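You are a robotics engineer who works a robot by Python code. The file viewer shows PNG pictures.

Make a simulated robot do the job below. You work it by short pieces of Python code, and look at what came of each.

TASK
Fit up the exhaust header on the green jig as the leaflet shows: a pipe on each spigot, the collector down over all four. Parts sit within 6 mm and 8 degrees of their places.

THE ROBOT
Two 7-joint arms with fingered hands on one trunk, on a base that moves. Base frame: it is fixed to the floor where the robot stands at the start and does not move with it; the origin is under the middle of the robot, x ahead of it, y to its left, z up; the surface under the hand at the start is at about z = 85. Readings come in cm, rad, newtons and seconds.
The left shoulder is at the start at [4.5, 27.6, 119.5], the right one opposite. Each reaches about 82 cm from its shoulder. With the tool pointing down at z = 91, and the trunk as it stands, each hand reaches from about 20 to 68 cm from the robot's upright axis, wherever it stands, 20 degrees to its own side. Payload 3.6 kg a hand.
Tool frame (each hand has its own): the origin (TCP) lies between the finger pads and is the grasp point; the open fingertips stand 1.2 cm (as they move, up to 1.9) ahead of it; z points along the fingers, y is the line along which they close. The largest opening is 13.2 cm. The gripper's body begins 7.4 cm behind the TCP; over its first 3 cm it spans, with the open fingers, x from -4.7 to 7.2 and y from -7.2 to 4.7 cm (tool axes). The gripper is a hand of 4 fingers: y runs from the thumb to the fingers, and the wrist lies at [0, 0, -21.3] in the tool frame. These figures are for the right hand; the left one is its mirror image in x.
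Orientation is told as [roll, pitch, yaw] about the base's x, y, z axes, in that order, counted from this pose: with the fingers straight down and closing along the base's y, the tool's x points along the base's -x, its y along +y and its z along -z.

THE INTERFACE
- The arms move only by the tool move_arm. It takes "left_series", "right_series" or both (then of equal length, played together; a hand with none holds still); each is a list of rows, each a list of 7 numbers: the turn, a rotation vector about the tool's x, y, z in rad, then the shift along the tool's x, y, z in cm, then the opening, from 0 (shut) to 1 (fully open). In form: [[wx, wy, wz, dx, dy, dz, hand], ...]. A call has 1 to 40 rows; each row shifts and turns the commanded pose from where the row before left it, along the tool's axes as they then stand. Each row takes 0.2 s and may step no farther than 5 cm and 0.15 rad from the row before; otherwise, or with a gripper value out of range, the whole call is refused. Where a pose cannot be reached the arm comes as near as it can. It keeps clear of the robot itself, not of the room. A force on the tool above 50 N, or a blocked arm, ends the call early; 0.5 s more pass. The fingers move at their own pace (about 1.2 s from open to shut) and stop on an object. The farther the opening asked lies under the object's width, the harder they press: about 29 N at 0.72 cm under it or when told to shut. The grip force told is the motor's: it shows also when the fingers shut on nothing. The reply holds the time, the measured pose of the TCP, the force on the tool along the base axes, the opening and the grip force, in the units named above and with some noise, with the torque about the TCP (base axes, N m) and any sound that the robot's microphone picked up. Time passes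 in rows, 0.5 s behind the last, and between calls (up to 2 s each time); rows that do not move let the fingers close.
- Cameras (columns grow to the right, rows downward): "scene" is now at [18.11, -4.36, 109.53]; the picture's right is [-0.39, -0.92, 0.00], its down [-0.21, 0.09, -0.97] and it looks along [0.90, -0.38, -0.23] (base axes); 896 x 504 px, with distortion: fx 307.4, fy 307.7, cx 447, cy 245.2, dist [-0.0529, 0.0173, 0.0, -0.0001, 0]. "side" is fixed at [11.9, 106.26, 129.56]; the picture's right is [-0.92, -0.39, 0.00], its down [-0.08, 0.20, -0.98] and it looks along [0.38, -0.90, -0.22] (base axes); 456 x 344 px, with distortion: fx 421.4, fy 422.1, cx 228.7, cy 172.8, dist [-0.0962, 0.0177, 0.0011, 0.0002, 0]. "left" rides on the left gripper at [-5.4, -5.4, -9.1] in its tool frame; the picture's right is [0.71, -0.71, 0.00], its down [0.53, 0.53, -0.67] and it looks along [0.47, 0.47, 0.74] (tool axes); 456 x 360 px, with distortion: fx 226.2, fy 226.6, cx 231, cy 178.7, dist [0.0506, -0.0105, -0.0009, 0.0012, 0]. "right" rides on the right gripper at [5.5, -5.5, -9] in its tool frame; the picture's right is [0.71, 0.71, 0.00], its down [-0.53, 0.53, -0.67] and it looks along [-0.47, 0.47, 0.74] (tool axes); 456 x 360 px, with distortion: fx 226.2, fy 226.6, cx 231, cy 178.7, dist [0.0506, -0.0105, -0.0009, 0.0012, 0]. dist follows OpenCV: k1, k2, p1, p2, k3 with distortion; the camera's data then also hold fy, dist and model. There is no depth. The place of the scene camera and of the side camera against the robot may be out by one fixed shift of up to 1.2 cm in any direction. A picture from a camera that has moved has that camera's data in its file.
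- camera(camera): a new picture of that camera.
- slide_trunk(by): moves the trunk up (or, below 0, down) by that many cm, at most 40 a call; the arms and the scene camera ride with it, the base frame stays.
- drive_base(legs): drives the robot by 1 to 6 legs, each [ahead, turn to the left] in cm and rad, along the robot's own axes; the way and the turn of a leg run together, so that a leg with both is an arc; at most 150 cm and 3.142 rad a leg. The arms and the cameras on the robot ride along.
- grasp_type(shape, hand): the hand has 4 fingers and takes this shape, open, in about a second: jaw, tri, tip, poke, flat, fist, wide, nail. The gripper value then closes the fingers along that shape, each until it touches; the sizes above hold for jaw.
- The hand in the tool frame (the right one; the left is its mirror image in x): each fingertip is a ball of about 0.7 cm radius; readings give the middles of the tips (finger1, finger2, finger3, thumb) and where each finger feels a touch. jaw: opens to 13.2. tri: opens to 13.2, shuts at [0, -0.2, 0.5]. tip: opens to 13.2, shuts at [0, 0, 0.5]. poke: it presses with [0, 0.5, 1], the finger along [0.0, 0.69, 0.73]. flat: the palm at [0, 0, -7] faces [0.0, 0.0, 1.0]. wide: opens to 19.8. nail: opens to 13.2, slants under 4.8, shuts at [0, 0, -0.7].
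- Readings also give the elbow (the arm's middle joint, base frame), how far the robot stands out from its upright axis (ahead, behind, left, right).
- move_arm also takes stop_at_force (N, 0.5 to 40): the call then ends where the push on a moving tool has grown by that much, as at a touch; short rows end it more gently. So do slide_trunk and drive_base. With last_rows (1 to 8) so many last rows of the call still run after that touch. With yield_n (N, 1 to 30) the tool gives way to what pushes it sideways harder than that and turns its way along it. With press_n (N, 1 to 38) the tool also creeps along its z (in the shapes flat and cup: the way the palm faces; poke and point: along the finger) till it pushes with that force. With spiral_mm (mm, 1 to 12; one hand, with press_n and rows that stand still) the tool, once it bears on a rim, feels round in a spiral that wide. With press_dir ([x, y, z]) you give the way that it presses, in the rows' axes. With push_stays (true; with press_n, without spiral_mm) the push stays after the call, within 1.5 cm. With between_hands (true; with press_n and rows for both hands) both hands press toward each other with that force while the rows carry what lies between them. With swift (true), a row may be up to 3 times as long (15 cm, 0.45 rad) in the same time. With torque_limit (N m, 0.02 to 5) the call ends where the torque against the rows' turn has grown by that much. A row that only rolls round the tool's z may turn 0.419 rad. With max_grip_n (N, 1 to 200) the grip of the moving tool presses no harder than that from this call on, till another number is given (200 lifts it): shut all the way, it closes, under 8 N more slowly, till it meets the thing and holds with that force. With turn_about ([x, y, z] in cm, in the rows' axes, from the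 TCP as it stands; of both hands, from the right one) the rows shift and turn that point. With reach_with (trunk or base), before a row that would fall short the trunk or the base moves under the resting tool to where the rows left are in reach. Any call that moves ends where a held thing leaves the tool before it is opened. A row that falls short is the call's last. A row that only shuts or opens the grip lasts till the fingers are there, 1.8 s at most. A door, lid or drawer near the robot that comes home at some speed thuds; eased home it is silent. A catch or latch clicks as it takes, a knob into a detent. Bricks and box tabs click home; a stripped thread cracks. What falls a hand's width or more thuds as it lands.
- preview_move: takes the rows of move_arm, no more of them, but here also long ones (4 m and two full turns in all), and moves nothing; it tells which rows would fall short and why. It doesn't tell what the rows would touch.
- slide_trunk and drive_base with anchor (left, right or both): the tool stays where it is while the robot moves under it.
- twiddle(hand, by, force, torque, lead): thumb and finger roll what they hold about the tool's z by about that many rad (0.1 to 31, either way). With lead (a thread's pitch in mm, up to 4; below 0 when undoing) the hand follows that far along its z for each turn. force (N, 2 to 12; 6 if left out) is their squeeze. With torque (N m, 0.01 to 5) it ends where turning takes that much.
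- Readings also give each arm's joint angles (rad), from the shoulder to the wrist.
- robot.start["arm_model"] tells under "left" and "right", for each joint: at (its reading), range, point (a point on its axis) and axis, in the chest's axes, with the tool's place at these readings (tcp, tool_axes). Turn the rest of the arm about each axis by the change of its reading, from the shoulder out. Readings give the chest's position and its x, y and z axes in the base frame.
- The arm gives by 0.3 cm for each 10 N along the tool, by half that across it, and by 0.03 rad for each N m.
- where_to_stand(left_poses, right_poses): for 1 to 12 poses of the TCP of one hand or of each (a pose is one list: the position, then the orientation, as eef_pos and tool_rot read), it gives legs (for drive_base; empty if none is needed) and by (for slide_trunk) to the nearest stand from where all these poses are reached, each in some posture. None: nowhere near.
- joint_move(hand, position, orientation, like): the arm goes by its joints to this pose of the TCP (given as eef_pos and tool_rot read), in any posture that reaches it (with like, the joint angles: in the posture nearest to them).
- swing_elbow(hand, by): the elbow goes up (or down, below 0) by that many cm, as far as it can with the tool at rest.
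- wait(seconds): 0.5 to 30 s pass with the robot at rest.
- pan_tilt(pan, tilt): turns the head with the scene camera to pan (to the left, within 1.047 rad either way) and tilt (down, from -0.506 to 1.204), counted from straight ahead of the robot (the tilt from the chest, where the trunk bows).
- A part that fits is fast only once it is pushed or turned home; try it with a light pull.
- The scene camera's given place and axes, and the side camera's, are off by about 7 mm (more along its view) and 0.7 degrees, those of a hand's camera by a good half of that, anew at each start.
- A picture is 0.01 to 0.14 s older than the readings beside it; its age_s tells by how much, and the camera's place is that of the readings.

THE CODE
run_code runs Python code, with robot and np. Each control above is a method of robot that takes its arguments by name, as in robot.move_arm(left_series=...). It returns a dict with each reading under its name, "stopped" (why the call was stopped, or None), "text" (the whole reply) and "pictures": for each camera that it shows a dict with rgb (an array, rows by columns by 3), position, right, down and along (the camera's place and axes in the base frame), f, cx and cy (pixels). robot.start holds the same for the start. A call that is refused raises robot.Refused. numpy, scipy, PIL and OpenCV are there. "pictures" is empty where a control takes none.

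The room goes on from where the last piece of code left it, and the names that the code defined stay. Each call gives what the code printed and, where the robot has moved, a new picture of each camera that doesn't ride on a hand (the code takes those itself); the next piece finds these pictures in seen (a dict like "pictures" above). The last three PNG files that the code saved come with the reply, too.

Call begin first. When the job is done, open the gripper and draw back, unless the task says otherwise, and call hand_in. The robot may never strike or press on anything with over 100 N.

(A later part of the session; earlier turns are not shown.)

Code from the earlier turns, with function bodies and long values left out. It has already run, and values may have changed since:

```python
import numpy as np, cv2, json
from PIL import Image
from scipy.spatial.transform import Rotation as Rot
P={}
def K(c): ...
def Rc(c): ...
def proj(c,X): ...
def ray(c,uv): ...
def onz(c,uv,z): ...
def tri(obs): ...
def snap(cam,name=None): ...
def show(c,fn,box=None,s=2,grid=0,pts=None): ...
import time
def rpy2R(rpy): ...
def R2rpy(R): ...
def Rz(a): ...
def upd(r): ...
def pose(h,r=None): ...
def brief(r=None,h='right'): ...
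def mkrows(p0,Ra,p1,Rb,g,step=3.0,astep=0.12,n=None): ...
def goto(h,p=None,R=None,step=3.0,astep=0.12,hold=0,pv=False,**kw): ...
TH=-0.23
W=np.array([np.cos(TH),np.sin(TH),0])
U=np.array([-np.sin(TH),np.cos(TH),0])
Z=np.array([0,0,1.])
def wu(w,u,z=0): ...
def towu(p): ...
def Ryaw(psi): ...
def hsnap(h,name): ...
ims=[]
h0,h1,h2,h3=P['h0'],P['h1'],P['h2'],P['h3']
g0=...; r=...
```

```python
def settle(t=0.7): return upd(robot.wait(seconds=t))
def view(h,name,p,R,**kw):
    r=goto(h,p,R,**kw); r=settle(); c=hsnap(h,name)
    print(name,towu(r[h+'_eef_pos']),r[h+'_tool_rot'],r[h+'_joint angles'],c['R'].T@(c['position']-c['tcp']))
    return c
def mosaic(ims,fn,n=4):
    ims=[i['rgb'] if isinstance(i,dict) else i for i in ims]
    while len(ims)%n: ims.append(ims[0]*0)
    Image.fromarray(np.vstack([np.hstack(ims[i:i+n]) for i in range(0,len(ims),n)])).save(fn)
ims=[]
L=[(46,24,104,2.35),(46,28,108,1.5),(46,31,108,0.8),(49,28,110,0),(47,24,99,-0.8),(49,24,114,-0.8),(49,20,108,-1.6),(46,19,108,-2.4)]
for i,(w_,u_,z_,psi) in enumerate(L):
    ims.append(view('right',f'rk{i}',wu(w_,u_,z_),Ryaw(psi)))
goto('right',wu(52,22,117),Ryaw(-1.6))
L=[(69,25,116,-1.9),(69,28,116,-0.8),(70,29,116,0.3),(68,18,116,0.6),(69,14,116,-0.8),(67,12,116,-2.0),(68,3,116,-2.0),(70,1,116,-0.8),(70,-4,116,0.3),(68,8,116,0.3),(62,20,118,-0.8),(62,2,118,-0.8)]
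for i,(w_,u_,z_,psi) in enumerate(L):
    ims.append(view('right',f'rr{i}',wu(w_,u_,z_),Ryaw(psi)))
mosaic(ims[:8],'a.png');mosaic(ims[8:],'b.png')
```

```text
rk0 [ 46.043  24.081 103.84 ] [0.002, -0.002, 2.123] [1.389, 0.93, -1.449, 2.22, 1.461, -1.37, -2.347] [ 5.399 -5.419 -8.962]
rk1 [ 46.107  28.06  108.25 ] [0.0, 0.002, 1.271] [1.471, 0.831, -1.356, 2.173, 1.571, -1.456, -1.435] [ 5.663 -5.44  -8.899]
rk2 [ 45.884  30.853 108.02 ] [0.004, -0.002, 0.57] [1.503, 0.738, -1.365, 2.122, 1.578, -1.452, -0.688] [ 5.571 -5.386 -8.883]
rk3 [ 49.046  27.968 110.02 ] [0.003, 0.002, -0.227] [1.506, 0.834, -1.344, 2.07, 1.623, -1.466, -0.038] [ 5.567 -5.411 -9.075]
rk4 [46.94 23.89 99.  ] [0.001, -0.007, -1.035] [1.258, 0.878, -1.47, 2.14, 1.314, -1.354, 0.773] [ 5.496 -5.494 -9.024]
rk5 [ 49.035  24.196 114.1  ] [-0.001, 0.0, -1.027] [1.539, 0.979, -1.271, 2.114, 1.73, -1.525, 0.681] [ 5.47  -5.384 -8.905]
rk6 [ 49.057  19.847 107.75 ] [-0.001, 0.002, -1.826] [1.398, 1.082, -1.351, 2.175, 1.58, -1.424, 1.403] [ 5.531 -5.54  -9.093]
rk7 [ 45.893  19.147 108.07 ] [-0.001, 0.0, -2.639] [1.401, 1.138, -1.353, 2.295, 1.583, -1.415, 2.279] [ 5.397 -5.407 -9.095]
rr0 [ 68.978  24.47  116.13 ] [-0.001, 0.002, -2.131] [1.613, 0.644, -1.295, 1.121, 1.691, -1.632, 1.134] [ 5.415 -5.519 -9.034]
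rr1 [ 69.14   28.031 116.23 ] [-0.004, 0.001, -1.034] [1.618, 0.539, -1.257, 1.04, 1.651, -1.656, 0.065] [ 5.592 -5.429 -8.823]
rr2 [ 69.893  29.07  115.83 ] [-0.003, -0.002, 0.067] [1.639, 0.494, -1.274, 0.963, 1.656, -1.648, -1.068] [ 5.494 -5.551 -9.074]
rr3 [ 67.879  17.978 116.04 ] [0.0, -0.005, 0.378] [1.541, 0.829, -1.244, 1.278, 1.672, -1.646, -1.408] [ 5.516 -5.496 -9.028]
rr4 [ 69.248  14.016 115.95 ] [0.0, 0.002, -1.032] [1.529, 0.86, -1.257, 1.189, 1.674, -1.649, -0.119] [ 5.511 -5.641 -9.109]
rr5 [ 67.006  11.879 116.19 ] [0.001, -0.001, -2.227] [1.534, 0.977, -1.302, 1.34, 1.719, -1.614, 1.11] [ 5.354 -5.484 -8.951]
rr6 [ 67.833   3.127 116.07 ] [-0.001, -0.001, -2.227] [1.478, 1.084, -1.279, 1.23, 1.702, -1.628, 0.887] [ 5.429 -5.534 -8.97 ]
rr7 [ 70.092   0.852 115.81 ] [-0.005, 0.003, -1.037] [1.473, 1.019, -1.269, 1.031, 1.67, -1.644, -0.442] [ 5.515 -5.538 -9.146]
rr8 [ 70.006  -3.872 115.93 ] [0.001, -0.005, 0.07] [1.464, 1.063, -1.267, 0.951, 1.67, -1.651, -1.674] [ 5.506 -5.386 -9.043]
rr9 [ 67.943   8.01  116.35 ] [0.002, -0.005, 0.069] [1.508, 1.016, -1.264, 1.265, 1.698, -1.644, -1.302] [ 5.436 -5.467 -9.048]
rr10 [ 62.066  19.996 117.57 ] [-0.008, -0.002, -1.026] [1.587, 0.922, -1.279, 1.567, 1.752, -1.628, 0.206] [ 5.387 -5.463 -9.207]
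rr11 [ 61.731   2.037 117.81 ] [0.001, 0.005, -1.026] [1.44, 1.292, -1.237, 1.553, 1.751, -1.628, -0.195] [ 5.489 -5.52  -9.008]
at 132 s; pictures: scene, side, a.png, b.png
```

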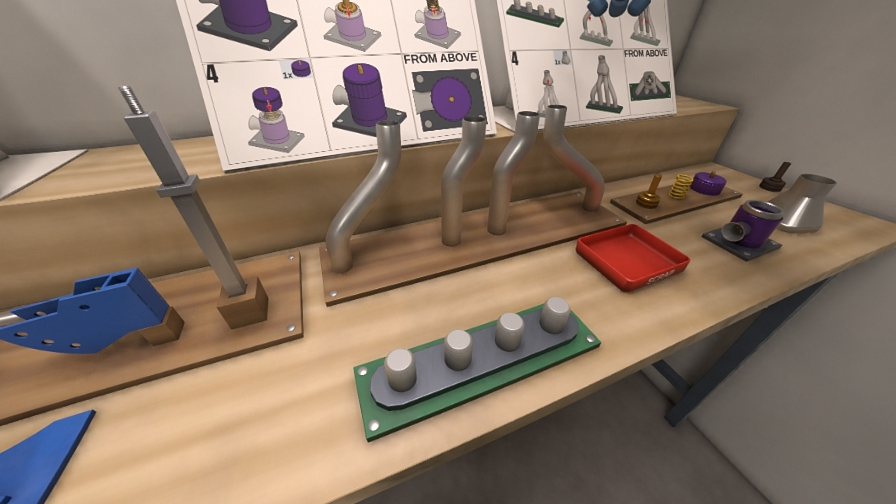

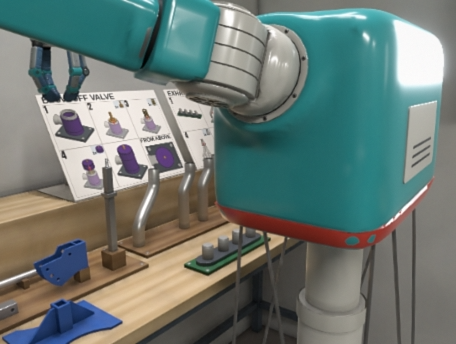

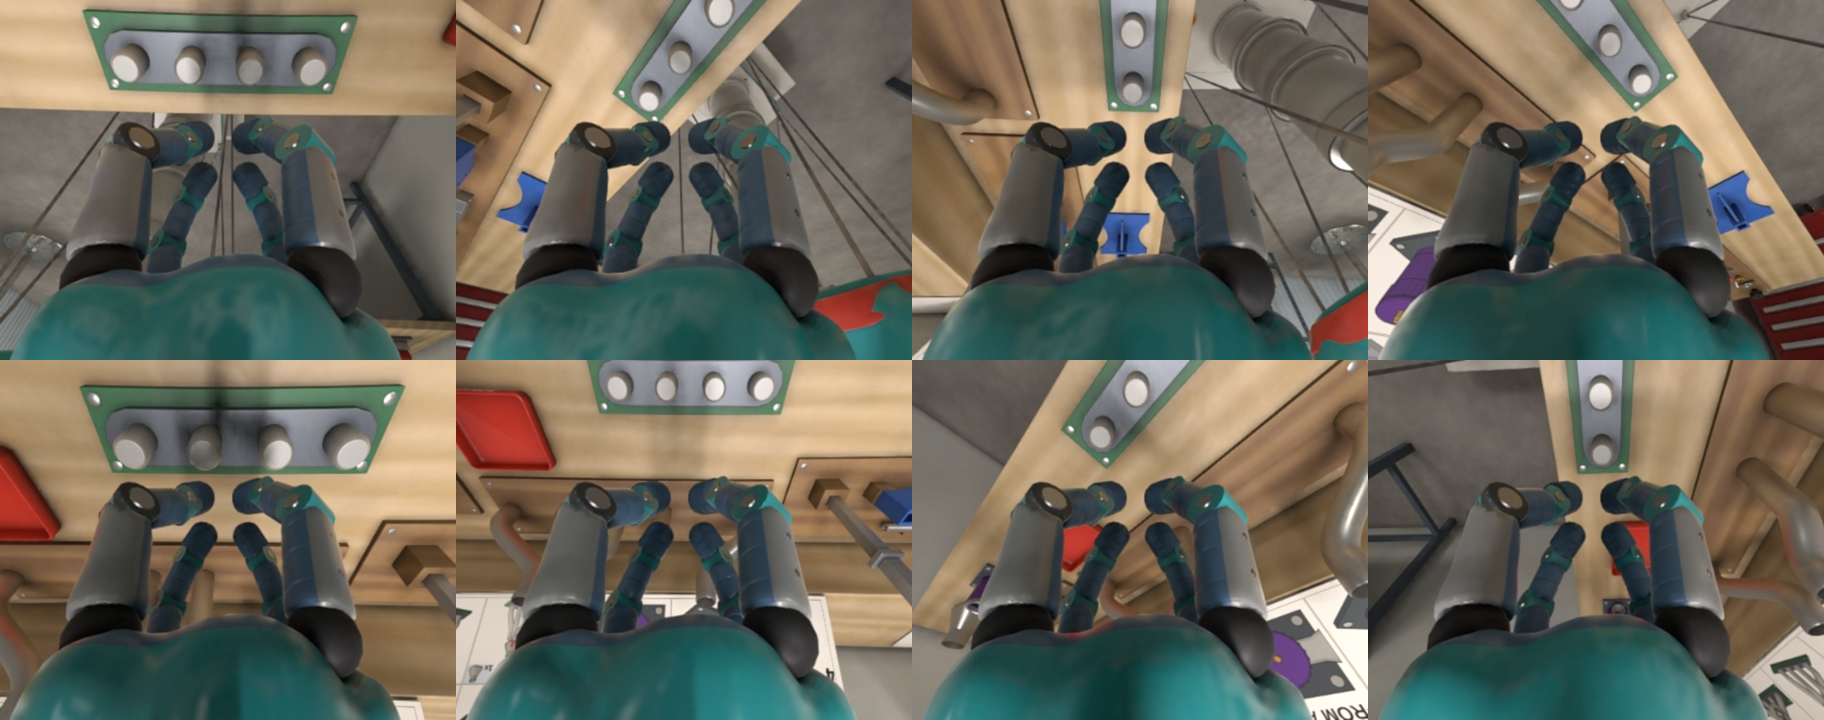

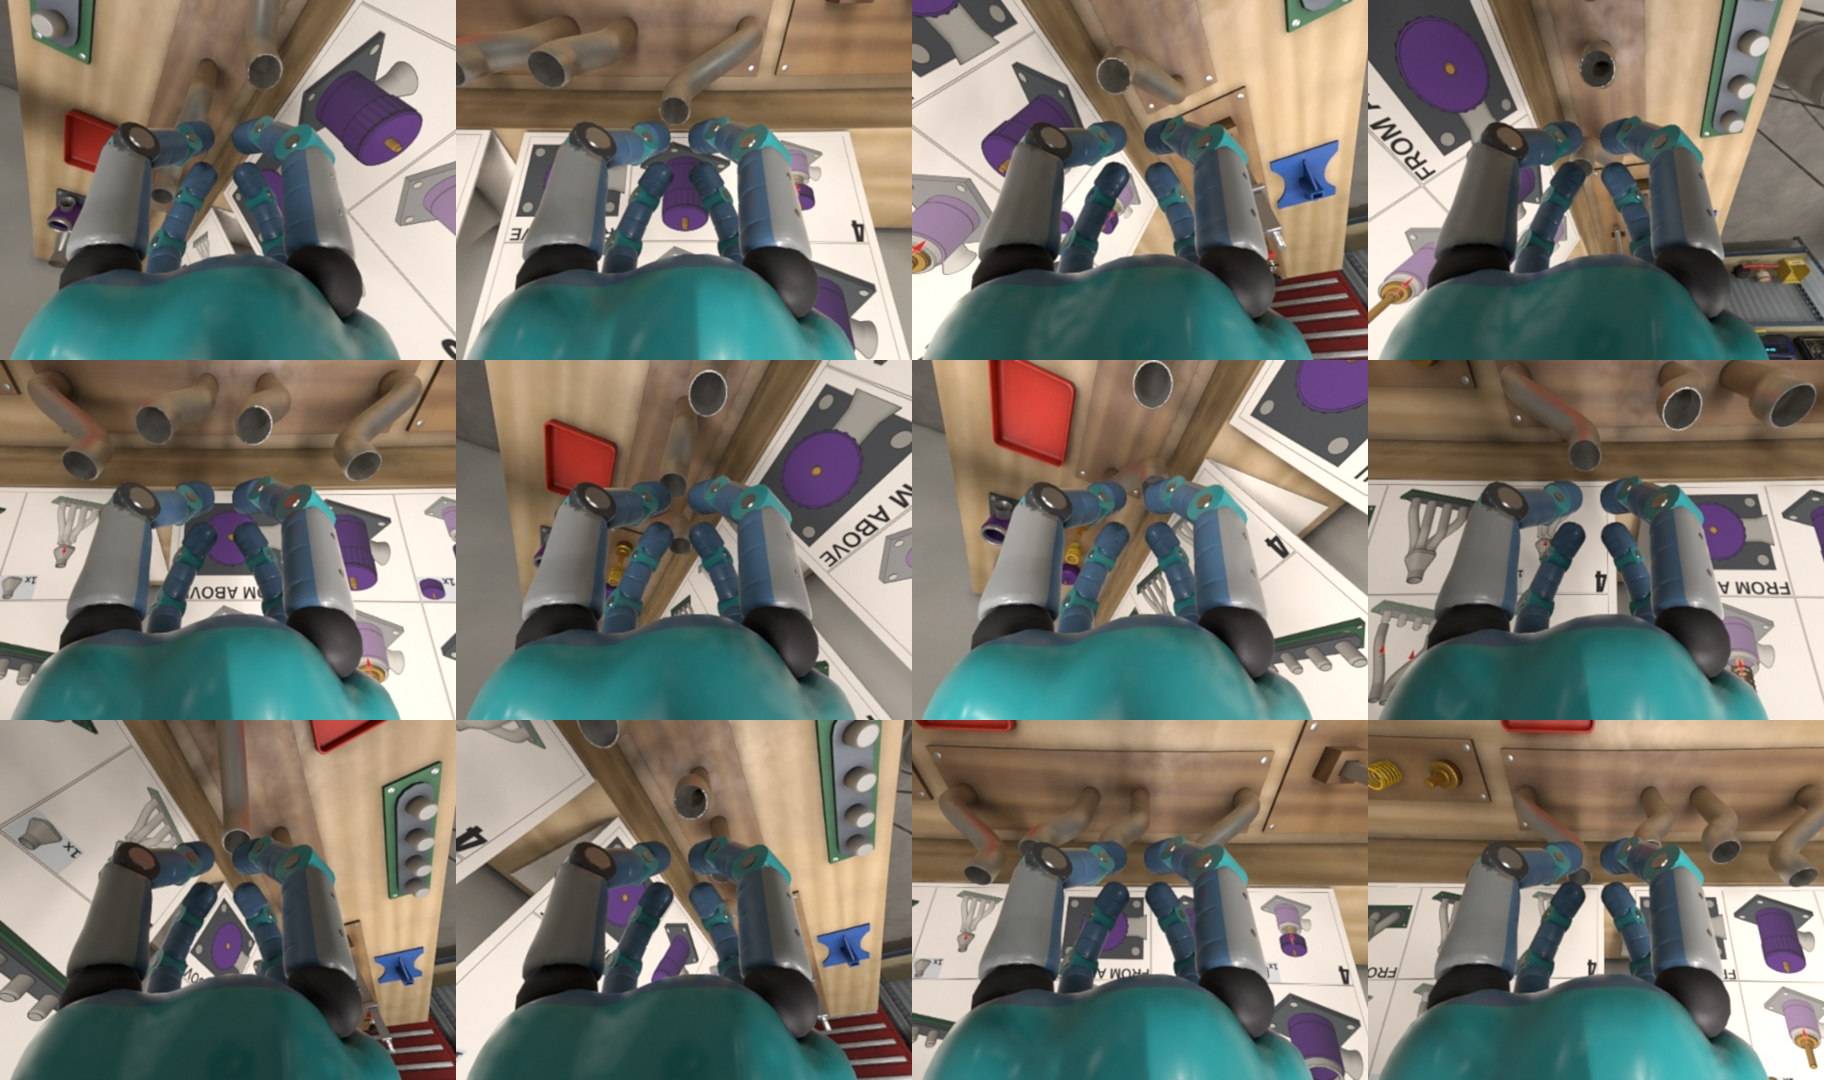

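```python
from scipy.optimize import least_squares
from scipy.ndimage import map_coordinates, gaussian_filter
def adj(c,d):
    d=np.asarray(d,float);R=Rc(c);u,_,vt=np.linalg.svd(R);R=u@vt
    R2=Rot.from_rotvec(d[:3]).as_matrix()@R
    o=dict(c);o['position']=c['position']+R.T@d[3:6];o['right'],o['down'],o['along']=R2
    return o
def proj(c,X):
    X=np.atleast_2d(np.array(X,float));Y=(X-c['position'])@Rc(c).T
    z=np.maximum(Y[:,2],1e-3);x=Y[:,0]/z;y=Y[:,1]/z;r2=x*x+y*y;k1,k2,p1,p2,k3=c['dist']
    r2c=np.minimum(r2,3.5);f=1+k1*r2c+k2*r2c**2
    return np.c_[c['f']*(x*f+2*p1*x*y+p2*(r2+2*x*x))+c['cx'],c['fy']*(y*f+p1*(r2+2*y*y)+2*p2*x*y)+c['cy']]
def chan(c,k):
    key='_'+k
    if key not in c:
        I=c['rgb'].astype(np.float32)
        c[key]={'g':I.mean(2),'green':(I[...,1]-I[...,0])*2,'warm':(I[...,0]-I[...,2])*2}[k]
    return c[key]
# mask of the hand itself (fingers at 0.15)
def handmask(names):
    st=np.array([P[n]['rgb'].astype(np.float32) for n in names]);ch=st/(st.sum(3,keepdims=True)+10)
    m=(np.median((st[...,0]-st[...,2]),0)<8)
    m=cv2.morphologyEx(m.astype(np.uint8),cv2.MORPH_OPEN,np.ones((5,5),np.uint8));m[:110]=0
    m=cv2.morphologyEx(m,cv2.MORPH_CLOSE,np.ones((15,15),np.uint8))
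    return cv2.dilate(m,np.ones((13,13),np.uint8))>0
RJ=[f'rj{i}' for i in range(7)]+[f'rk{i}' for i in range(8)];RR=[f'rr{i}' for i in range(12)]
HM=handmask(RJ+RR);HM[120:250,60:175]=True;HM[115:250,270:370]=True
def edges(c,I,p,n,pol,k=4,thr=4,mask=None):
    s=np.arange(-k-1,k+1.01,0.25);t=np.c_[-n[:,1],n[:,0]];prof=0
    for o in (-0.7,0,0.7):
        q=p[:,None,:]+s[None,:,None]*n[:,None,:]+o*t[:,None,:]
        prof=prof+map_coordinates(I,[q[...,1],q[...,0]],order=1,mode='nearest')/3
    d=gaussian_filter(prof,(0,2.5),order=(0,1),mode='nearest')*4
    d=np.abs(d) if pol==0 else d*pol
    dd=d[:,4:-4];j=np.argmax(dd*np.exp(-0.5*(s[4:-4]/(1.3*k))**2),1)+4;i=np.arange(len(p))
    for _ in range(3):
        j=np.clip(j+(d[i,j+1]>d[i,j])*1-(d[i,j-1]>d[i,j])*1,3,len(s)-4)
    a,b,e=d[i,j-1],d[i,j],d[i,j+1];off=0.5*(a-e)/np.minimum(a-2*b+e,-1e-6)
    q=p+(s[j]+0.25*np.clip(off,-1,1))[:,None]*n
    H,Wd=I.shape;ok=(b>thr)&(b>=a)&(b>=e)&(p[:,0]>k+2)&(p[:,0]<Wd-k-3)&(p[:,1]>k+2)&(p[:,1]<H-k-3)
    if mask is not None: ok&=~mask[np.clip(p[:,1].astype(int),0,H-1),np.clip(p[:,0].astype(int),0,Wd-1)]
    return q,ok,b
def normals(c,X,T,O):
    p=proj(c,X);t=proj(c,X+0.01*T)-p;t/=np.linalg.norm(t,axis=1)[:,None]+1e-12;n=np.c_[-t[:,1],t[:,0]]
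    sg=np.sign(((proj(c,X+0.01*O)-p)*n).sum(1));return p,n*sg[:,None]
def circ(C,r,ang,e1=W,e2=U):
    O=np.cos(ang)[:,None]*e1+np.sin(ang)[:,None]*e2;T=-np.sin(ang)[:,None]*e1+np.cos(ang)[:,None]*e2
    return C+r*O,T,O
A24=np.arange(24)*np.pi/12
# jig: w,u,yaw,pitch,ztop,rtop,L,Wd,zplate,ztable
def jaxes(j): return Rz(j[2])@W,Rz(j[2])@U
def spig(j,i,z=None): a,b=jaxes(j); return wu(j[0],j[1],j[4] if z is None else z)+b*j[3]*(1.5-i)
def jigcurves(j,c):
    out=[];a,b=jaxes(j);C=wu(j[0],j[1])
    for i in range(4): out.append((*circ(spig(j,i),j[5],A24),'g',-1))
    for o,t,h,l,n in [(a,b,j[7]/2,j[6]/2,24),(-a,b,j[7]/2,j[6]/2,24),(b,a,j[6]/2,j[7]/2,8),(-b,a,j[6]/2,j[7]/2,8)]:
        z=j[9] if (c['position']-C-o*h)@o>0 else j[8]
        s=np.linspace(-.9,.9,n)[:,None];out.append((C+o*h+t*l*s+Z*z,np.tile(t,(n,1)),np.tile(o,(n,1)),'green',-1))
    return out
def measure(c,curves,k,mask=None,thr=4):
    Q=[];N=[];OK=[]
    for X,T,O,ch,pol in curves:
        p,n=normals(c,X,T,O);q,ok,b=edges(c,chan(c,ch),p,n,pol,k,thr,mask);Q.append(q);N.append(n);OK.append(ok)
    return np.vstack(Q),np.vstack(N),np.concatenate(OK)
def resid(c,curves,m):
    X=np.vstack([x[0] for x in curves]);return (((proj(c,X)-m[0])*m[1]).sum(1))[m[2]]
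obs=[(P['rj1'],[(325,83),(267,83),(208,83),(148,82)][::1]),(P['rk0'],[(127,64),(189,65),(250,66),(312,67)])]
for i in range(4): X,e=tri([(c,p[i]) for c,p in obs]);print(towu(X),e)
for a_,b_ in [((370,29),(110,92)),((108,28),(333,93)),((343,101),(83,12)),((130,100),(357,15))]:
    X,e=tri([(P['rj1'],a_),(P['rk0'],b_)]);print(towu(X),e)
Image.fromarray((P['rj1']['rgb']*(1-0.6*HM[...,None])).astype(np.uint8)).save('a.png')
```

```text
[46.977 33.851 88.716] [array([3.1, 0.5]), array([ 3.5, -0.1])]
[46.88  27.879 88.561] [array([3.2, 0.3]), array([3.5, 0. ])]
[46.761 21.772 88.616] [array([4.3, 0.1]), array([4.6, 0.4])]
[46.579 15.615 88.702] [array([ 5.1, -0.3]), array([5.4, 0.8])]
[42.991 38.201 85.408] [array([3.6, 0.4]), array([ 3.1, -0.3])]
[42.553 11.36  85.001] [array([ 3.1, -0.1]), array([2.6, 0.4])]
[50.476 38.04  85.206] [array([2.7, 0.5]), array([3.7, 0.1])]
[50.095 11.209 84.791] [array([ 3.3, -0.4]), array([4.4, 0.3])]
at 132 s; pictures: a.png
```

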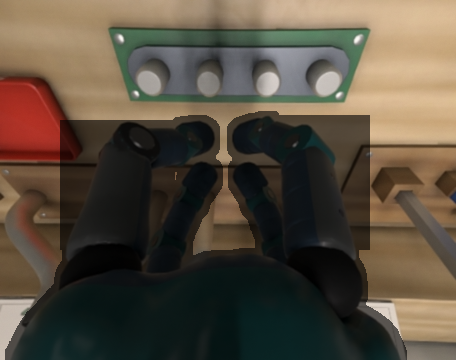

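```python
pts={'rj0':{3:(181,25),2:(228,75)},'rj1':dict(enumerate([(325,83),(267,83),(208,83),(148,82)])),'rj2':{2:(189,93),1:(229,48)},'rj3':{1:(207,62),2:(212,115)},
'rj4':{1:(221,123),2:(221,69)},'rj5':{3:(281,36),2:(236,77),1:(201,113)},'rj6':{3:(306,98),2:(250,103),1:(197,108)},'rk0':dict(enumerate([(127,64),(189,65),(250,66),(312,67)])),
'rk1':{0:(193,98),1:(224,59),2:(264,12)},'rk2':{0:(219,89),1:(220,33)},'rk3':{0:(272,81),1:(242,44)},'rk4':{3:(129,90),2:(204,91),1:(276,91),0:(349,90)},
'rk5':{3:(162,27),2:(210,27),1:(258,27),0:(307,27)},'rk6':{3:(189,76),2:(224,30)},'rk7':{3:(233,94),2:(232,35)}}
j0=np.array([46.8,24.8,0,6,90,1.15,26,7.5,86,85])
def f(x):
    j=j0.copy();j[:5]=x[6:];o=[]
    for n,d in pts.items():
        c=adj(P[n],x[:6])
        for i,uv in d.items(): o+=list(proj(c,spig(j,i))[0]-uv)
    return np.r_[o,x[:3]/0.01,x[3:6]/0.5]
s=least_squares(f,np.r_[np.zeros(6),j0[:5]],loss='soft_l1');print(s.x,np.std(s.fun))
J=j0.copy();J[:5]=s.x[6:];CAL={'right':s.x[:6].copy()}
J[8]=J[4]-3.8;J[9]=J[8]-0.8
def fitjig(J,cal,names,ks=(5,3,2,2),sp=0.06,sr=0.001):
    D=np.zeros((len(names),6))
    for k in ks:
        ms=[]
        for n,d in zip(names,D):
            c=adj(P[n],cal+d);ms.append(measure(c,jigcurves(J,c),k,HM))
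        def f(x):
            o=[];DD=x[16:].reshape(-1,6)
            for n,m,d in zip(names,ms,DD):
                c=adj(P[n],x[:6]+d);o.append(resid(c,jigcurves(x[6:16],c),m)/0.6)
            return np.concatenate(o+[x[:3]/0.01,x[3:6]/0.5,(DD[:,:3]/sr).ravel(),(DD[:,3:]/sp).ravel()])
        s=least_squares(f,np.r_[cal,J,D.ravel()],loss='soft_l1',x_scale='jac',max_nfev=8)
        cal=s.x[:6];J=s.x[6:16];D=s.x[16:].reshape(-1,6)
        print(k,cal,J,np.median(np.abs(s.fun))*0.6,len(s.fun))
    cov=np.linalg.inv(s.jac.T@s.jac);print('sd',np.sqrt(np.diag(cov))[:16])
    return J,cal,D
t0=time.time();J,cal,D=fitjig(J,CAL['right'],RJ);print(time.time()-t0);print(D*[1000,1000,1000,1,1,1])
def ov(c,curves,box=None,s=2): return show(c,None,box,s,pts=np.vstack([proj(c,x[0]) for x in curves]))
mosaic([ov(adj(P[n],cal),jigcurves(J,P[n]),(78,0,378,130),3) for n in ['rj1','rk0','rk4','rk5','rk2','rk7']],'a.png',2)
```

```text
[-0.011 -0.002  0.005  0.348  0.26   0.211 46.618 24.874 -0.016  5.989 88.926] 1.2850081620616882
5 [-0.011 -0.002  0.005  0.349  0.235  0.194] [46.608 24.879 -0.015  6.012 89.283  1.134 26.661  7.497 85.079 84.273] 0.279808225484877 1646
3 [-0.006  0.002  0.003  0.432  0.133  0.084] [46.55  24.887 -0.017  5.972 89.547  1.136 26.958  7.575 84.993 84.827] 0.11149489704703126 1634
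2 [-0.007  0.002  0.003  0.435  0.124  0.103] [46.55  24.888 -0.017  5.971 89.534  1.136 26.958  7.575 84.976 84.816] 0.11455776756459034 1645
2 [-0.007  0.002  0.003  0.434  0.124  0.103] [46.55  24.888 -0.017  5.971 89.534  1.136 26.959  7.575 84.975 84.815] 0.11475503167658153 1646
sd [0.002 0.004 0.004 0.049 0.35  0.387 0.023 0.023 0.006 0.031 0.537 0.006 0.145 0.042 0.546 0.549]
20.513506650924683
[[ 0.05  -0.051  0.218 -0.069  0.063  0.001]
 [ 0.118 -0.224 -1.426  0.094 -0.031  0.096]
 [-0.296  0.29  -0.105 -0.015 -0.044  0.027]
 [ 0.127 -0.234 -0.14   0.042  0.027  0.005]
 [ 0.494 -0.351 -0.235  0.041  0.091 -0.027]
 [-0.108  0.455  0.027 -0.042 -0.017 -0.013]
 [-0.11  -0.231  0.497  0.017  0.015  0.006]
 [ 0.641 -0.086  0.679  0.012  0.051  0.006]
 [ 0.504 -0.297 -0.073  0.02   0.057  0.03 ]
 [ 0.31   0.183  0.182 -0.045  0.066 -0.097]
 [-0.525  0.137  0.043 -0.016 -0.079 -0.008]
 [-0.26   0.541  0.208 -0.086 -0.091  0.063]
 [-0.628  0.383 -0.227 -0.012 -0.052 -0.035]
 [ 0.047 -0.187 -0.023  0.008  0.004 -0.007]
 [-0.404 -0.214 -0.032  0.051 -0.064 -0.033]]
at 132 s; pictures: a.png
```

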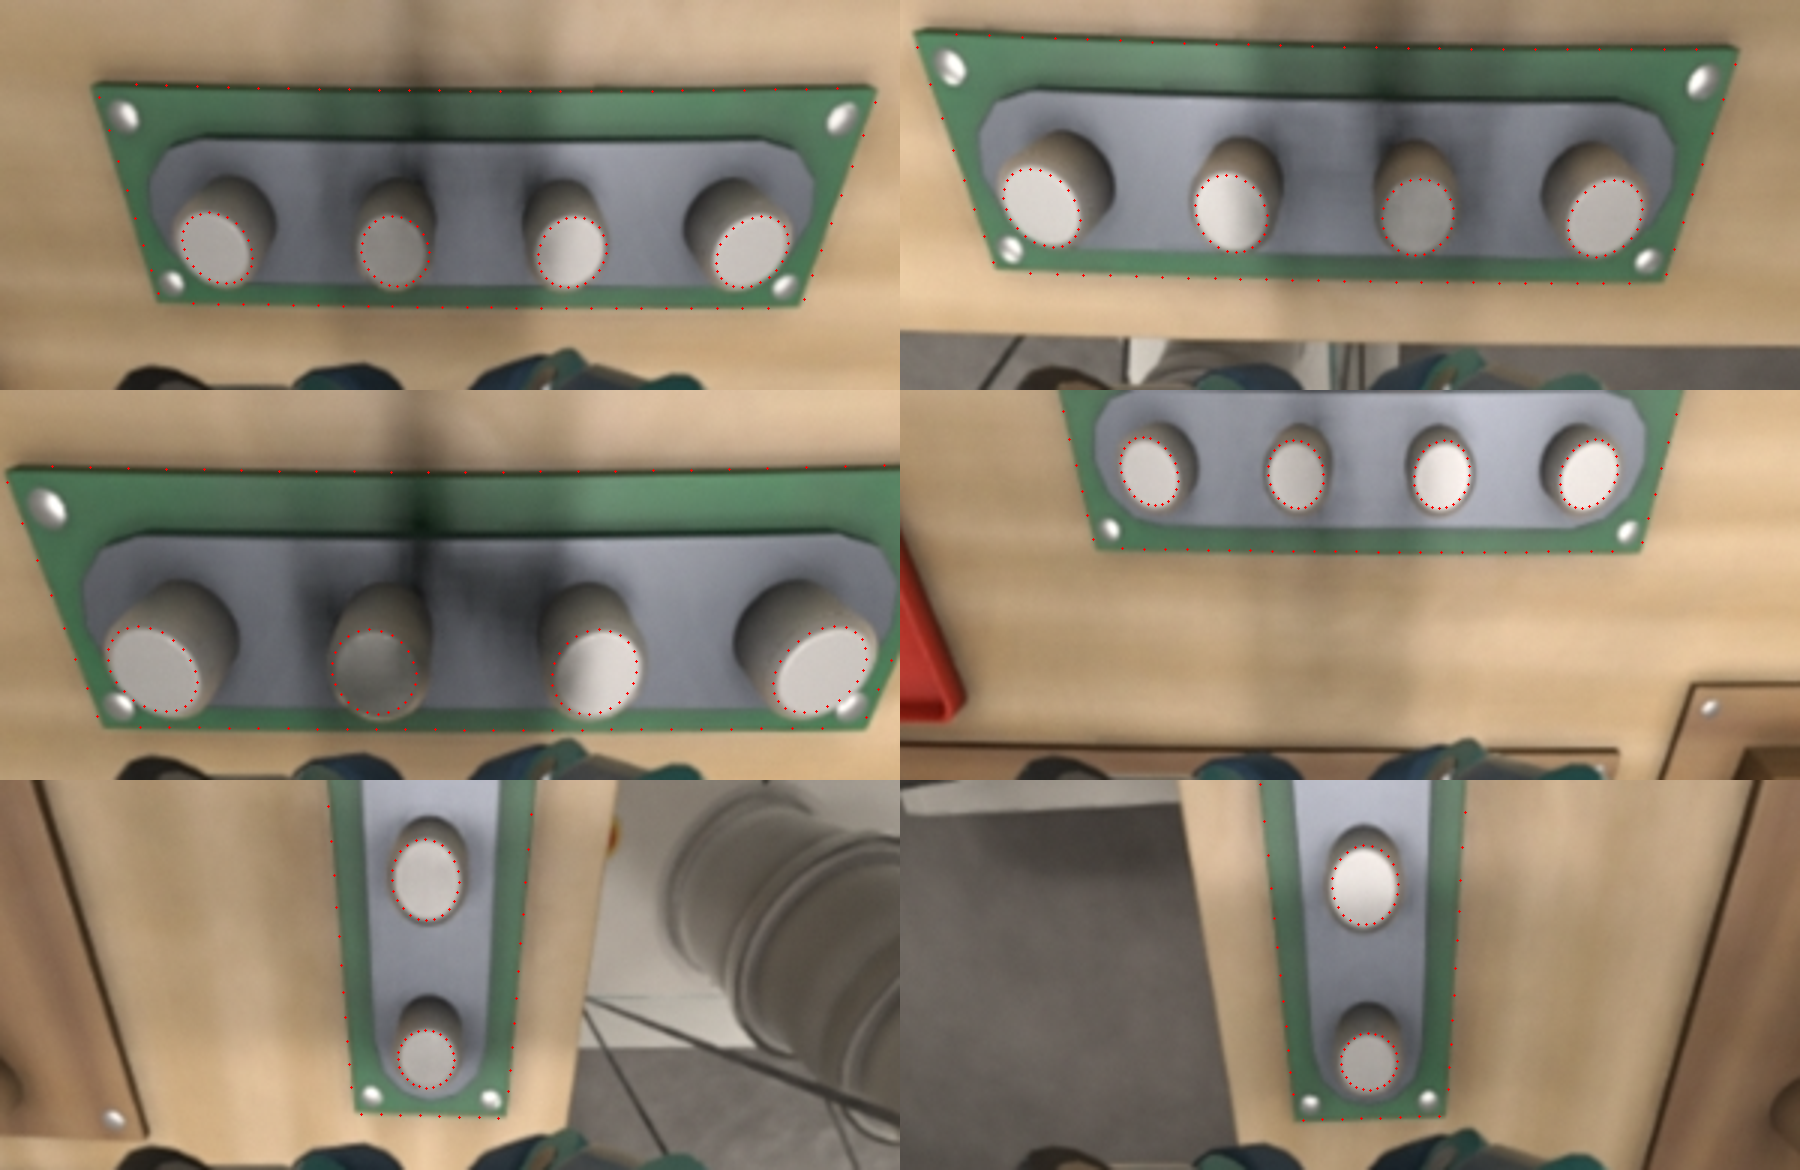

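```python
JC=wu(J[0],J[1],88)
ims=[]
goto('right',wu(50,15,116),Ryaw(-0.8))
def Rt(ax,a): return Rot.from_rotvec(np.array(ax)*a).as_matrix()
L=[(W,0.55,-0.8),(W,0.55,0.8),(W,0.55,-2.2),(W,-0.4,-0.8),(U,0.45,-0.8),(U,0.45,0.6)]
for i,(ax,a,psi) in enumerate(L):
    R=Rt(ax,a)@Ryaw(psi);p=JC-R@[0,0,19]
    pv=goto('right',p,R,pv=True)['text'];print(towu(p),towu(p-R@[0,0,21]),pv[:200])
```

```text
[ 46.55   14.957 104.198] [ 46.55    3.98  122.101] every row is in reach
right fingertips at the last pose, as now bent (base frame): [[47.9, 5.0, 103.9], [50.2, 4.5, 103.9], [49.6, 2.6, 102.7], [47.3, 3.1, 102.7]]
[ 46.55   14.957 104.198] [ 46.55    3.98  122.101] every row is in reach
right fingertips at the last pose, as now bent (base frame): [[47.5, 3.1, 102.7], [47.8, 5.1, 103.9], [50.1, 4.5, 103.9], [49.8, 2.6, 102.7]]
[ 46.55   14.957 104.198] [ 46.55    3.98  122.101] every row is in reach
right fingertips at the last pose, as now bent (base frame): [[49.9, 4.7, 104.0], [49.9, 2.7, 102.8], [47.6, 3.0, 102.7], [47.6, 5.0, 103.9]]
[ 46.55   32.287 105.5  ] [ 46.55   40.465 124.842] every row is in reach
right fingertips at the last pose, as now bent (base frame): [[51.8, 21.5, 104.1], [54.1, 21.0, 104.1], [53.5, 19.0, 105.0], [51.2, 19.5, 105.0]]
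[ 54.814  24.888 105.108] [ 63.948  24.888 124.018] every row is in reach
right fingertips at the last pose, as now bent (base frame): [[58.1, 12.7, 104.7], [60.1, 12.3, 103.7], [59.5, 10.0, 103.7], [57.5, 10.5, 104.8]]
[ 54.814  24.888 105.108] [ 63.948  24.888 124.018] every row is in reach
right fingertips at the last pose, as now bent (base frame): [[57.4, 10.8, 104.8], [58.3, 13.0, 104.7], [60.2, 12.0, 103.7], [59.3, 9.8, 103.8]]
at 133 s; pictures: scene, side
```

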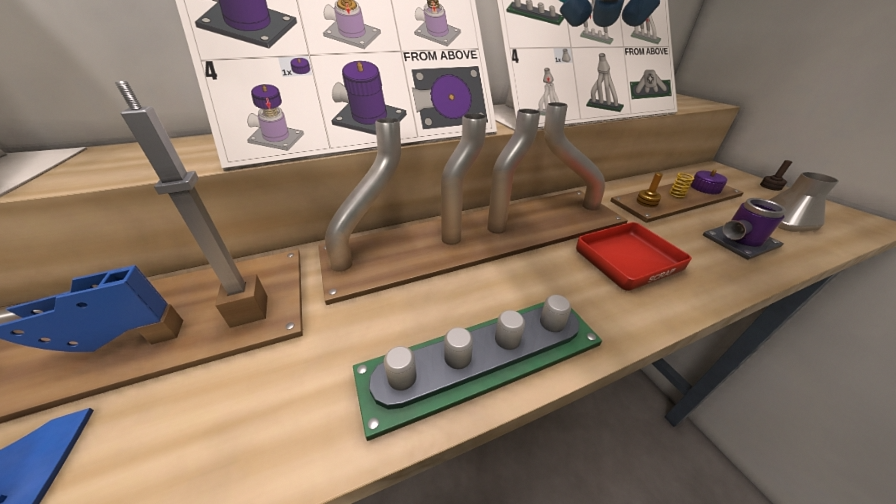

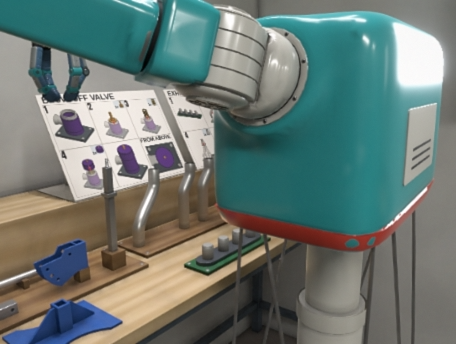

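```python
L=[(W,0.55,-2.2),(W,0.55,-0.8),(W,0.55,0.8),(W,-0.4,0.8),(U,0.45,0.6),(U,0.45,-0.8)]
ims=[]
for i,(ax,a,psi) in enumerate(L):
    R=Rt(ax,a)@Ryaw(psi);p=JC-R@[0,0,19]
    ims.append(view('right',f'rt{i}',p,R))
goto('right',wu(48,0,118),Ryaw(-0.8))
HD=[]
for i,(pan,tilt) in enumerate([(0,0.7),(-0.8,0.7),(-0.8,1.0),(-0.4,1.1),(-0.2,0.4),(-0.7,0.4),(-0.6,0.7)]):
    upd(robot.pan_tilt(pan=pan,tilt=tilt));settle(0.5);c=snap('scene',f'hd{i}');c['cam']='scene';HD.append(f'hd{i}')
mosaic(ims,'a.png',3)
print(towu(pose('left')[0]))
for p,R in [(wu(47,45,122),Ryaw(-0.8)),(wu(47,28,108),Ryaw(-0.8))]:
    print(goto('left',p,R,pv=True)['text'])
```

```text
rt0 [ 46.448  14.542 103.67 ] [-0.345, 0.435, -2.512] [1.044, 1.515, -1.361, 2.201, 1.873, -0.787, 1.325] [ 5.47  -5.42  -9.072]
rt1 [ 46.624  14.974 104.28 ] [0.405, 0.389, -0.951] [0.993, 1.51, -1.265, 2.208, 1.873, -0.833, -0.047] [ 5.55  -5.419 -8.985]
rt2 [ 46.424  14.865 104.34 ] [0.398, -0.38, 0.494] [0.888, 1.494, -1.134, 2.211, 1.834, -0.885, -1.623] [ 5.48  -5.48  -9.024]
rt3 [ 46.604  32.254 105.5  ] [-0.285, 0.277, 0.534] [1.539, 0.405, -1.477, 1.834, 1.571, -1.761, -0.642] [ 5.498 -5.349 -9.002]
rt4 [ 54.769  24.974 105.15 ] [0.264, 0.366, 0.418] [1.386, 0.686, -1.365, 1.422, 1.915, -1.667, -1.173] [ 5.495 -5.343 -8.969]
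rt5 [ 54.934  24.838 105.17 ] [-0.34, 0.308, -1.087] [1.449, 0.688, -1.482, 1.408, 1.986, -1.595, 0.192] [ 5.454 -5.671 -8.954]
[ 48.156  68.482 127.07 ]
every row is in reach
left fingertips at the last pose, as now bent (base frame): [[56.8, 31.5, 121.6], [57.4, 33.9, 121.6], [55.1, 34.5, 121.6], [54.5, 32.1, 121.6]]
every row is in reach
left fingertips at the last pose, as now bent (base frame): [[53.0, 15.0, 107.6], [53.5, 17.3, 107.6], [51.2, 17.9, 107.6], [50.6, 15.6, 107.6]]
at 169 s; pictures: scene, side, a.png
```

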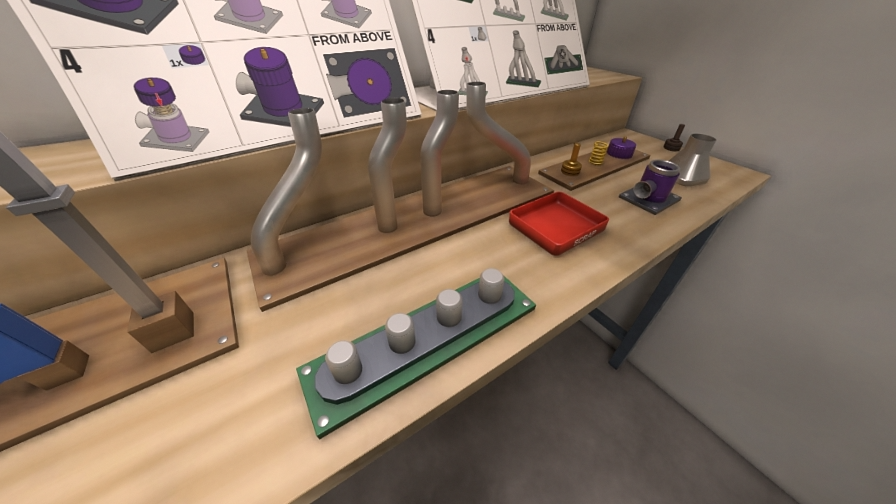

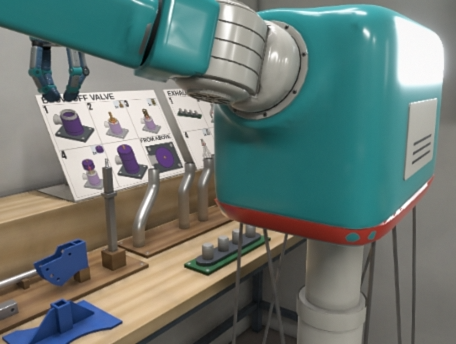

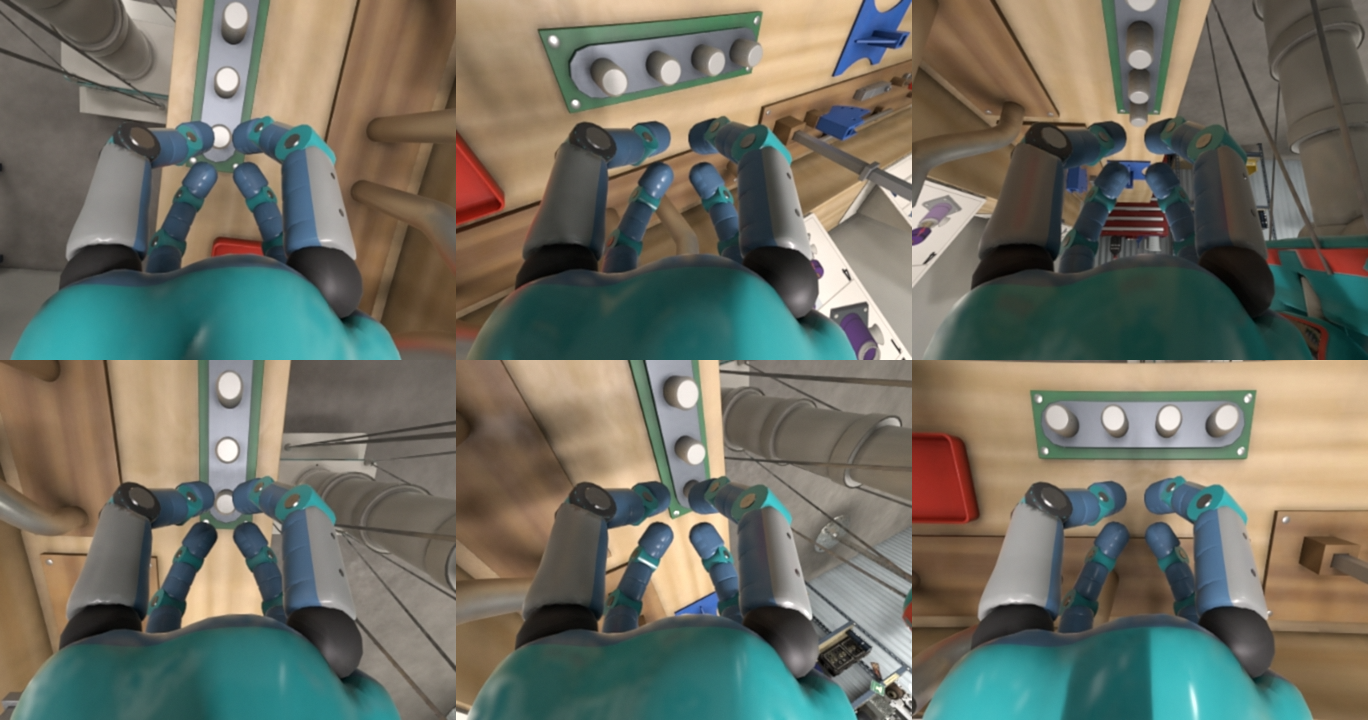

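```python
def jigcurves(j,c):
    out=[];a,b=jaxes(j);C=wu(j[0],j[1])
    for i in range(4): out.append((*circ(spig(j,i),j[5],A24),'g',-1))
    for o,t,h,l,n in [(a,b,j[7]/2,j[6]/2,24),(-a,b,j[7]/2,j[6]/2,24),(b,a,j[6]/2,j[7]/2,8),(-b,a,j[6]/2,j[7]/2,8)]:
        z=j[9] if (c['position']-C-o*h)@o>0 else j[8]
        s=np.linspace(-.9,.9,n)[:,None];out.append((C+o*h+t*l*s+Z*z,np.tile(t,(n,1)),np.tile(o,(n,1)),'g',1))
    return out
RT=[f'rt{i}' for i in range(6)]
J[8]=85.3;J[9]=84.6;J[6]=26.4;J[7]=7.4
J,cal,D=fitjig(J,cal,RJ+RT,ks=(4,3,2),sp=0.07,sr=0.001);CAL['right']=cal
for n,d in zip(RJ+RT,D):
    c=P[n];off=c['R'].T@(c['position']-c['tcp'])-[5.5,-5.47,-9.02]
    print(n,d[:3]*1000,c['R'].T@(Rc(c).T@d[3:]),off)
```

```text
4 [-0.006  0.002  0.003  0.432  0.126  0.119] [46.552 24.889 -0.017  5.961 89.591  1.127 26.617  7.482 85.347 84.159] 0.20358170588756044 2297
3 [-0.004  0.006 -0.001  0.482  1.556 -1.697] [46.554 24.892 -0.022  6.008 91.702  1.145 27.149  7.686 87.163 86.606] 0.12066510735631819 2317
2 [-0.004  0.005 -0.     0.461  0.594 -0.527] [46.558 24.909 -0.021  5.967 90.358  1.137 26.98   7.642 85.831 85.321] 0.12052942120322574 2324
sd [0.001 0.002 0.002 0.031 0.092 0.154 0.021 0.022 0.003 0.033 0.083 0.006 0.149 0.043 0.088 0.101]
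rj0 [0.259 0.155 0.003] [-0.087  0.021 -0.04 ] [ 0.076  0.008 -0.052]
rj1 [ 0.167 -0.105 -1.729] [0.045 0.12  0.073] [-0.055 -0.052 -0.139]
rj2 [-0.201  0.178 -0.212] [0.003 0.001 0.045] [ 0.076 -0.037 -0.157]
rj3 [ 0.089 -0.202  0.062] [ 0.018  0.062 -0.002] [-0.028 -0.051  0.071]
rj4 [ 0.516 -0.272 -0.171] [-0.026  0.102 -0.084] [ 0.056 -0.059 -0.053]
rj5 [0.116 0.205 0.129] [-0.035 -0.028  0.011] [ 0.022  0.066 -0.033]
rj6 [ 0.078 -0.214  0.585] [-0.011  0.031 -0.005] [-0.025  0.077 -0.023]
rk0 [0.508 0.086 0.972] [-0.042  0.038 -0.05 ] [-0.101  0.051  0.058]
rk1 [ 0.531 -0.215 -0.078] [-0.053  0.052 -0.012] [0.163 0.03  0.121]
rk2 [0.294 0.166 0.25 ] [-0.065 -0.044 -0.127] [0.071 0.084 0.137]
rk3 [-0.368  0.094  0.056] [ 0.017 -0.045  0.048] [ 0.067  0.059 -0.055]
rk4 [-0.109  0.538  0.107] [-0.048 -0.045  0.077] [-0.004 -0.024 -0.004]
rk5 [-0.638  0.258 -0.199] [ 0.046 -0.05   0.003] [-0.03   0.086  0.115]
rk6 [-0.058 -0.193 -0.024] [ 0.014 -0.003 -0.009] [ 0.031 -0.07  -0.073]
rk7 [-0.37  -0.102 -0.025] [ 0.089 -0.033  0.036] [-0.103  0.063 -0.075]
rt0 [ 0.171 -0.016 -0.033] [-0.014  0.031  0.004] [-0.03   0.05  -0.052]
rt1 [-0.324  0.61  -0.192] [ 0.009 -0.095 -0.034] [0.05  0.051 0.035]
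rt2 [-0.008 -0.154 -0.136] [-0.027  0.006 -0.044] [-0.02  -0.01  -0.004]
rt3 [-0.448  0.063 -0.102] [ 0.108 -0.101 -0.067] [-0.002  0.121  0.018]
rt4 [-0.179 -0.072  0.124] [ 0.047 -0.063 -0.01 ] [-0.005  0.127  0.051]
rt5 [-0.07  -0.788  0.1  ] [0.06  0.09  0.057] [-0.046 -0.201  0.066]
at 169 s; pictures: none, as the robot has not moved
```

```python
def gn(x0,views,fcurves,prior_sd,ks,sig=0.5,free=None,prior_mean=None,its=3,verbose=True,thr=4):
    """views: list of dict(c=cam,mask=,sd=6vec or None,cal=slice or fixed vec); fcurves(x,c,v)->curves"""
    x=np.array(x0,float);xm=x.copy() if prior_mean is None else np.array(prior_mean,float);ps=np.array(prior_sd,float)
    fr=np.where(ps>0)[0];nf=len(fr);D=np.array([v.get('d',np.zeros(6)) for v in views],float)
    def cam(v,x,d): return adj(v['c'],(x[v['cal']] if isinstance(v['cal'],slice) else v['cal'])+d)
    for k in ks:
        ms=[]
        for v,d in zip(views,D):
            c=cam(v,x,d);cv=fcurves(x,c,v);m=list(measure(c,cv,k,v.get('mask'),thr))
            vis=np.concatenate([q[5] if len(q)>5 else np.ones(len(q[0]),bool) for q in cv]);m[2]=m[2]&vis;ms.append(m)
        for it in range(its):
            N=nf+6*len(views);H=np.zeros((N,N));g=np.zeros(N);rs=[]
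            H[:nf,:nf]+=np.diag(1/ps[fr]**2);g[:nf]+=(x-xm)[fr]/ps[fr]**2
            for iv,(v,m) in enumerate(zip(views,ms)):
                c=cam(v,x,D[iv]);cv0=fcurves(x,c,v);r0=resid(c,cv0,m);rs.append(r0);Jm=np.zeros((len(r0),nf+6))
                for a,i in enumerate(fr):
                    if 'dep' in v and i not in v['dep']: continue
                    xx=x.copy();xx[i]+=1e-5;cc=cam(v,xx,D[iv]);Jm[:,a]=(resid(cc,fcurves(xx,c,v),m)-r0)/1e-5
                for a in range(6):
                    dd=D[iv].copy();dd[a]+=1e-5;Jm[:,nf+a]=(resid(cam(v,x,dd),cv0,m)-r0)/1e-5
                cs=max(0.5,k/4);w=1/(1+(r0/cs)**2)/sig**2
                idx=np.r_[np.arange(nf),nf+6*iv+np.arange(6)]
                H[np.ix_(idx,idx)]+=Jm.T@(Jm*w[:,None]);g[idx]+=Jm.T@(w*r0)
                sd=np.array(v['sd'],float);i6=idx[nf:];H[i6,i6]+=1/sd**2;g[i6]+=(D[iv]-v.get('d0',0))/sd**2
            st=-np.linalg.solve(H,g);x[fr]+=st[:nf];D+=st[nf:].reshape(-1,6)
        if verbose: print(k,x,'med',np.round(np.median(np.abs(np.concatenate(rs))),3),len(np.concatenate(rs)))
    sd=np.zeros(len(x));sd[fr]=np.sqrt(np.diag(np.linalg.inv(H)))[:nf]
    if verbose: print('sd',sd)
    return x,D,[cam(v,x,d) for v,d in zip(views,D)],sd
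def measure(c,curves,k,mask=None,thr=4):
    Q=[];N=[];OK=[]
    for X,T,O,ch,pol,*_ in curves:
        p,n=normals(c,X,T,O);q,ok,b=edges(c,chan(c,ch),p,np.nan_to_num(n),pol,k,thr,mask);Q.append(q);N.append(np.nan_to_num(n));OK.append(ok)
    return np.vstack(Q),np.vstack(N),np.concatenate(OK)
SDH=[.001]*3+[.06]*3
views=[dict(c=P[n],mask=HM,sd=SDH,cal=slice(10,16)) for n in RJ+RT]
t0=time.time()
x,D,cs,sd=gn(np.r_[J,cal],views,lambda x,c,v:jigcurves(x[:10],c),[5]*10+[.01]*3+[.5]*3,(3,2,2),prior_mean=np.r_[J,np.zeros(6)]);print(time.time()-t0)
J=x[:10];CAL['right']=x[10:]
offs=np.array([P[n]['R'].T@(P[n]['position']-P[n]['tcp']) for n in RJ+RT]);dt=np.array([P[n]['R'].T@(Rc(P[n]).T@d[3:]) for n,d in zip(RJ+RT,D)])
print(offs.mean(0),offs.std(0),dt.std(0),[np.corrcoef(offs[:,i],dt[:,i])[0,1] for i in range(3)],D[:,:3].std(0))
mosaic([ov(adj(P[n],CAL['right']),jigcurves(J,P[n]),(78,0,378,130),3) for n in ['rj1','rk0','rt1','rt2','rt4','rt5']],'a.png',2)
```

```text
3 [46.556 24.905 -0.021  5.972 90.355  1.135 26.999  7.647 85.831 85.325 -0.004  0.005  0.     0.46   0.605 -0.548] med 0.114 2181
2 [46.555 24.905 -0.021  5.975 90.352  1.136 27.013  7.649 85.836 85.327 -0.004  0.005  0.     0.461  0.61  -0.563] med 0.104 2191
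2 [46.555 24.905 -0.021  5.975 90.352  1.136 27.014  7.649 85.836 85.326 -0.004  0.005  0.     0.461  0.611 -0.565] med 0.104 2189
sd [0.015 0.016 0.002 0.022 0.059 0.004 0.099 0.029 0.064 0.076 0.001 0.001 0.002 0.025 0.063 0.102]
3.1169886589050293
[ 5.508 -5.452 -9.022] [0.063 0.076 0.079] [0.044 0.055 0.04 ] [np.float64(-0.4698691585385662), np.float64(-0.6496901172364891), np.float64(-0.43657226294264373)] [0. 0. 0.]
at 169 s; pictures: a.png
```

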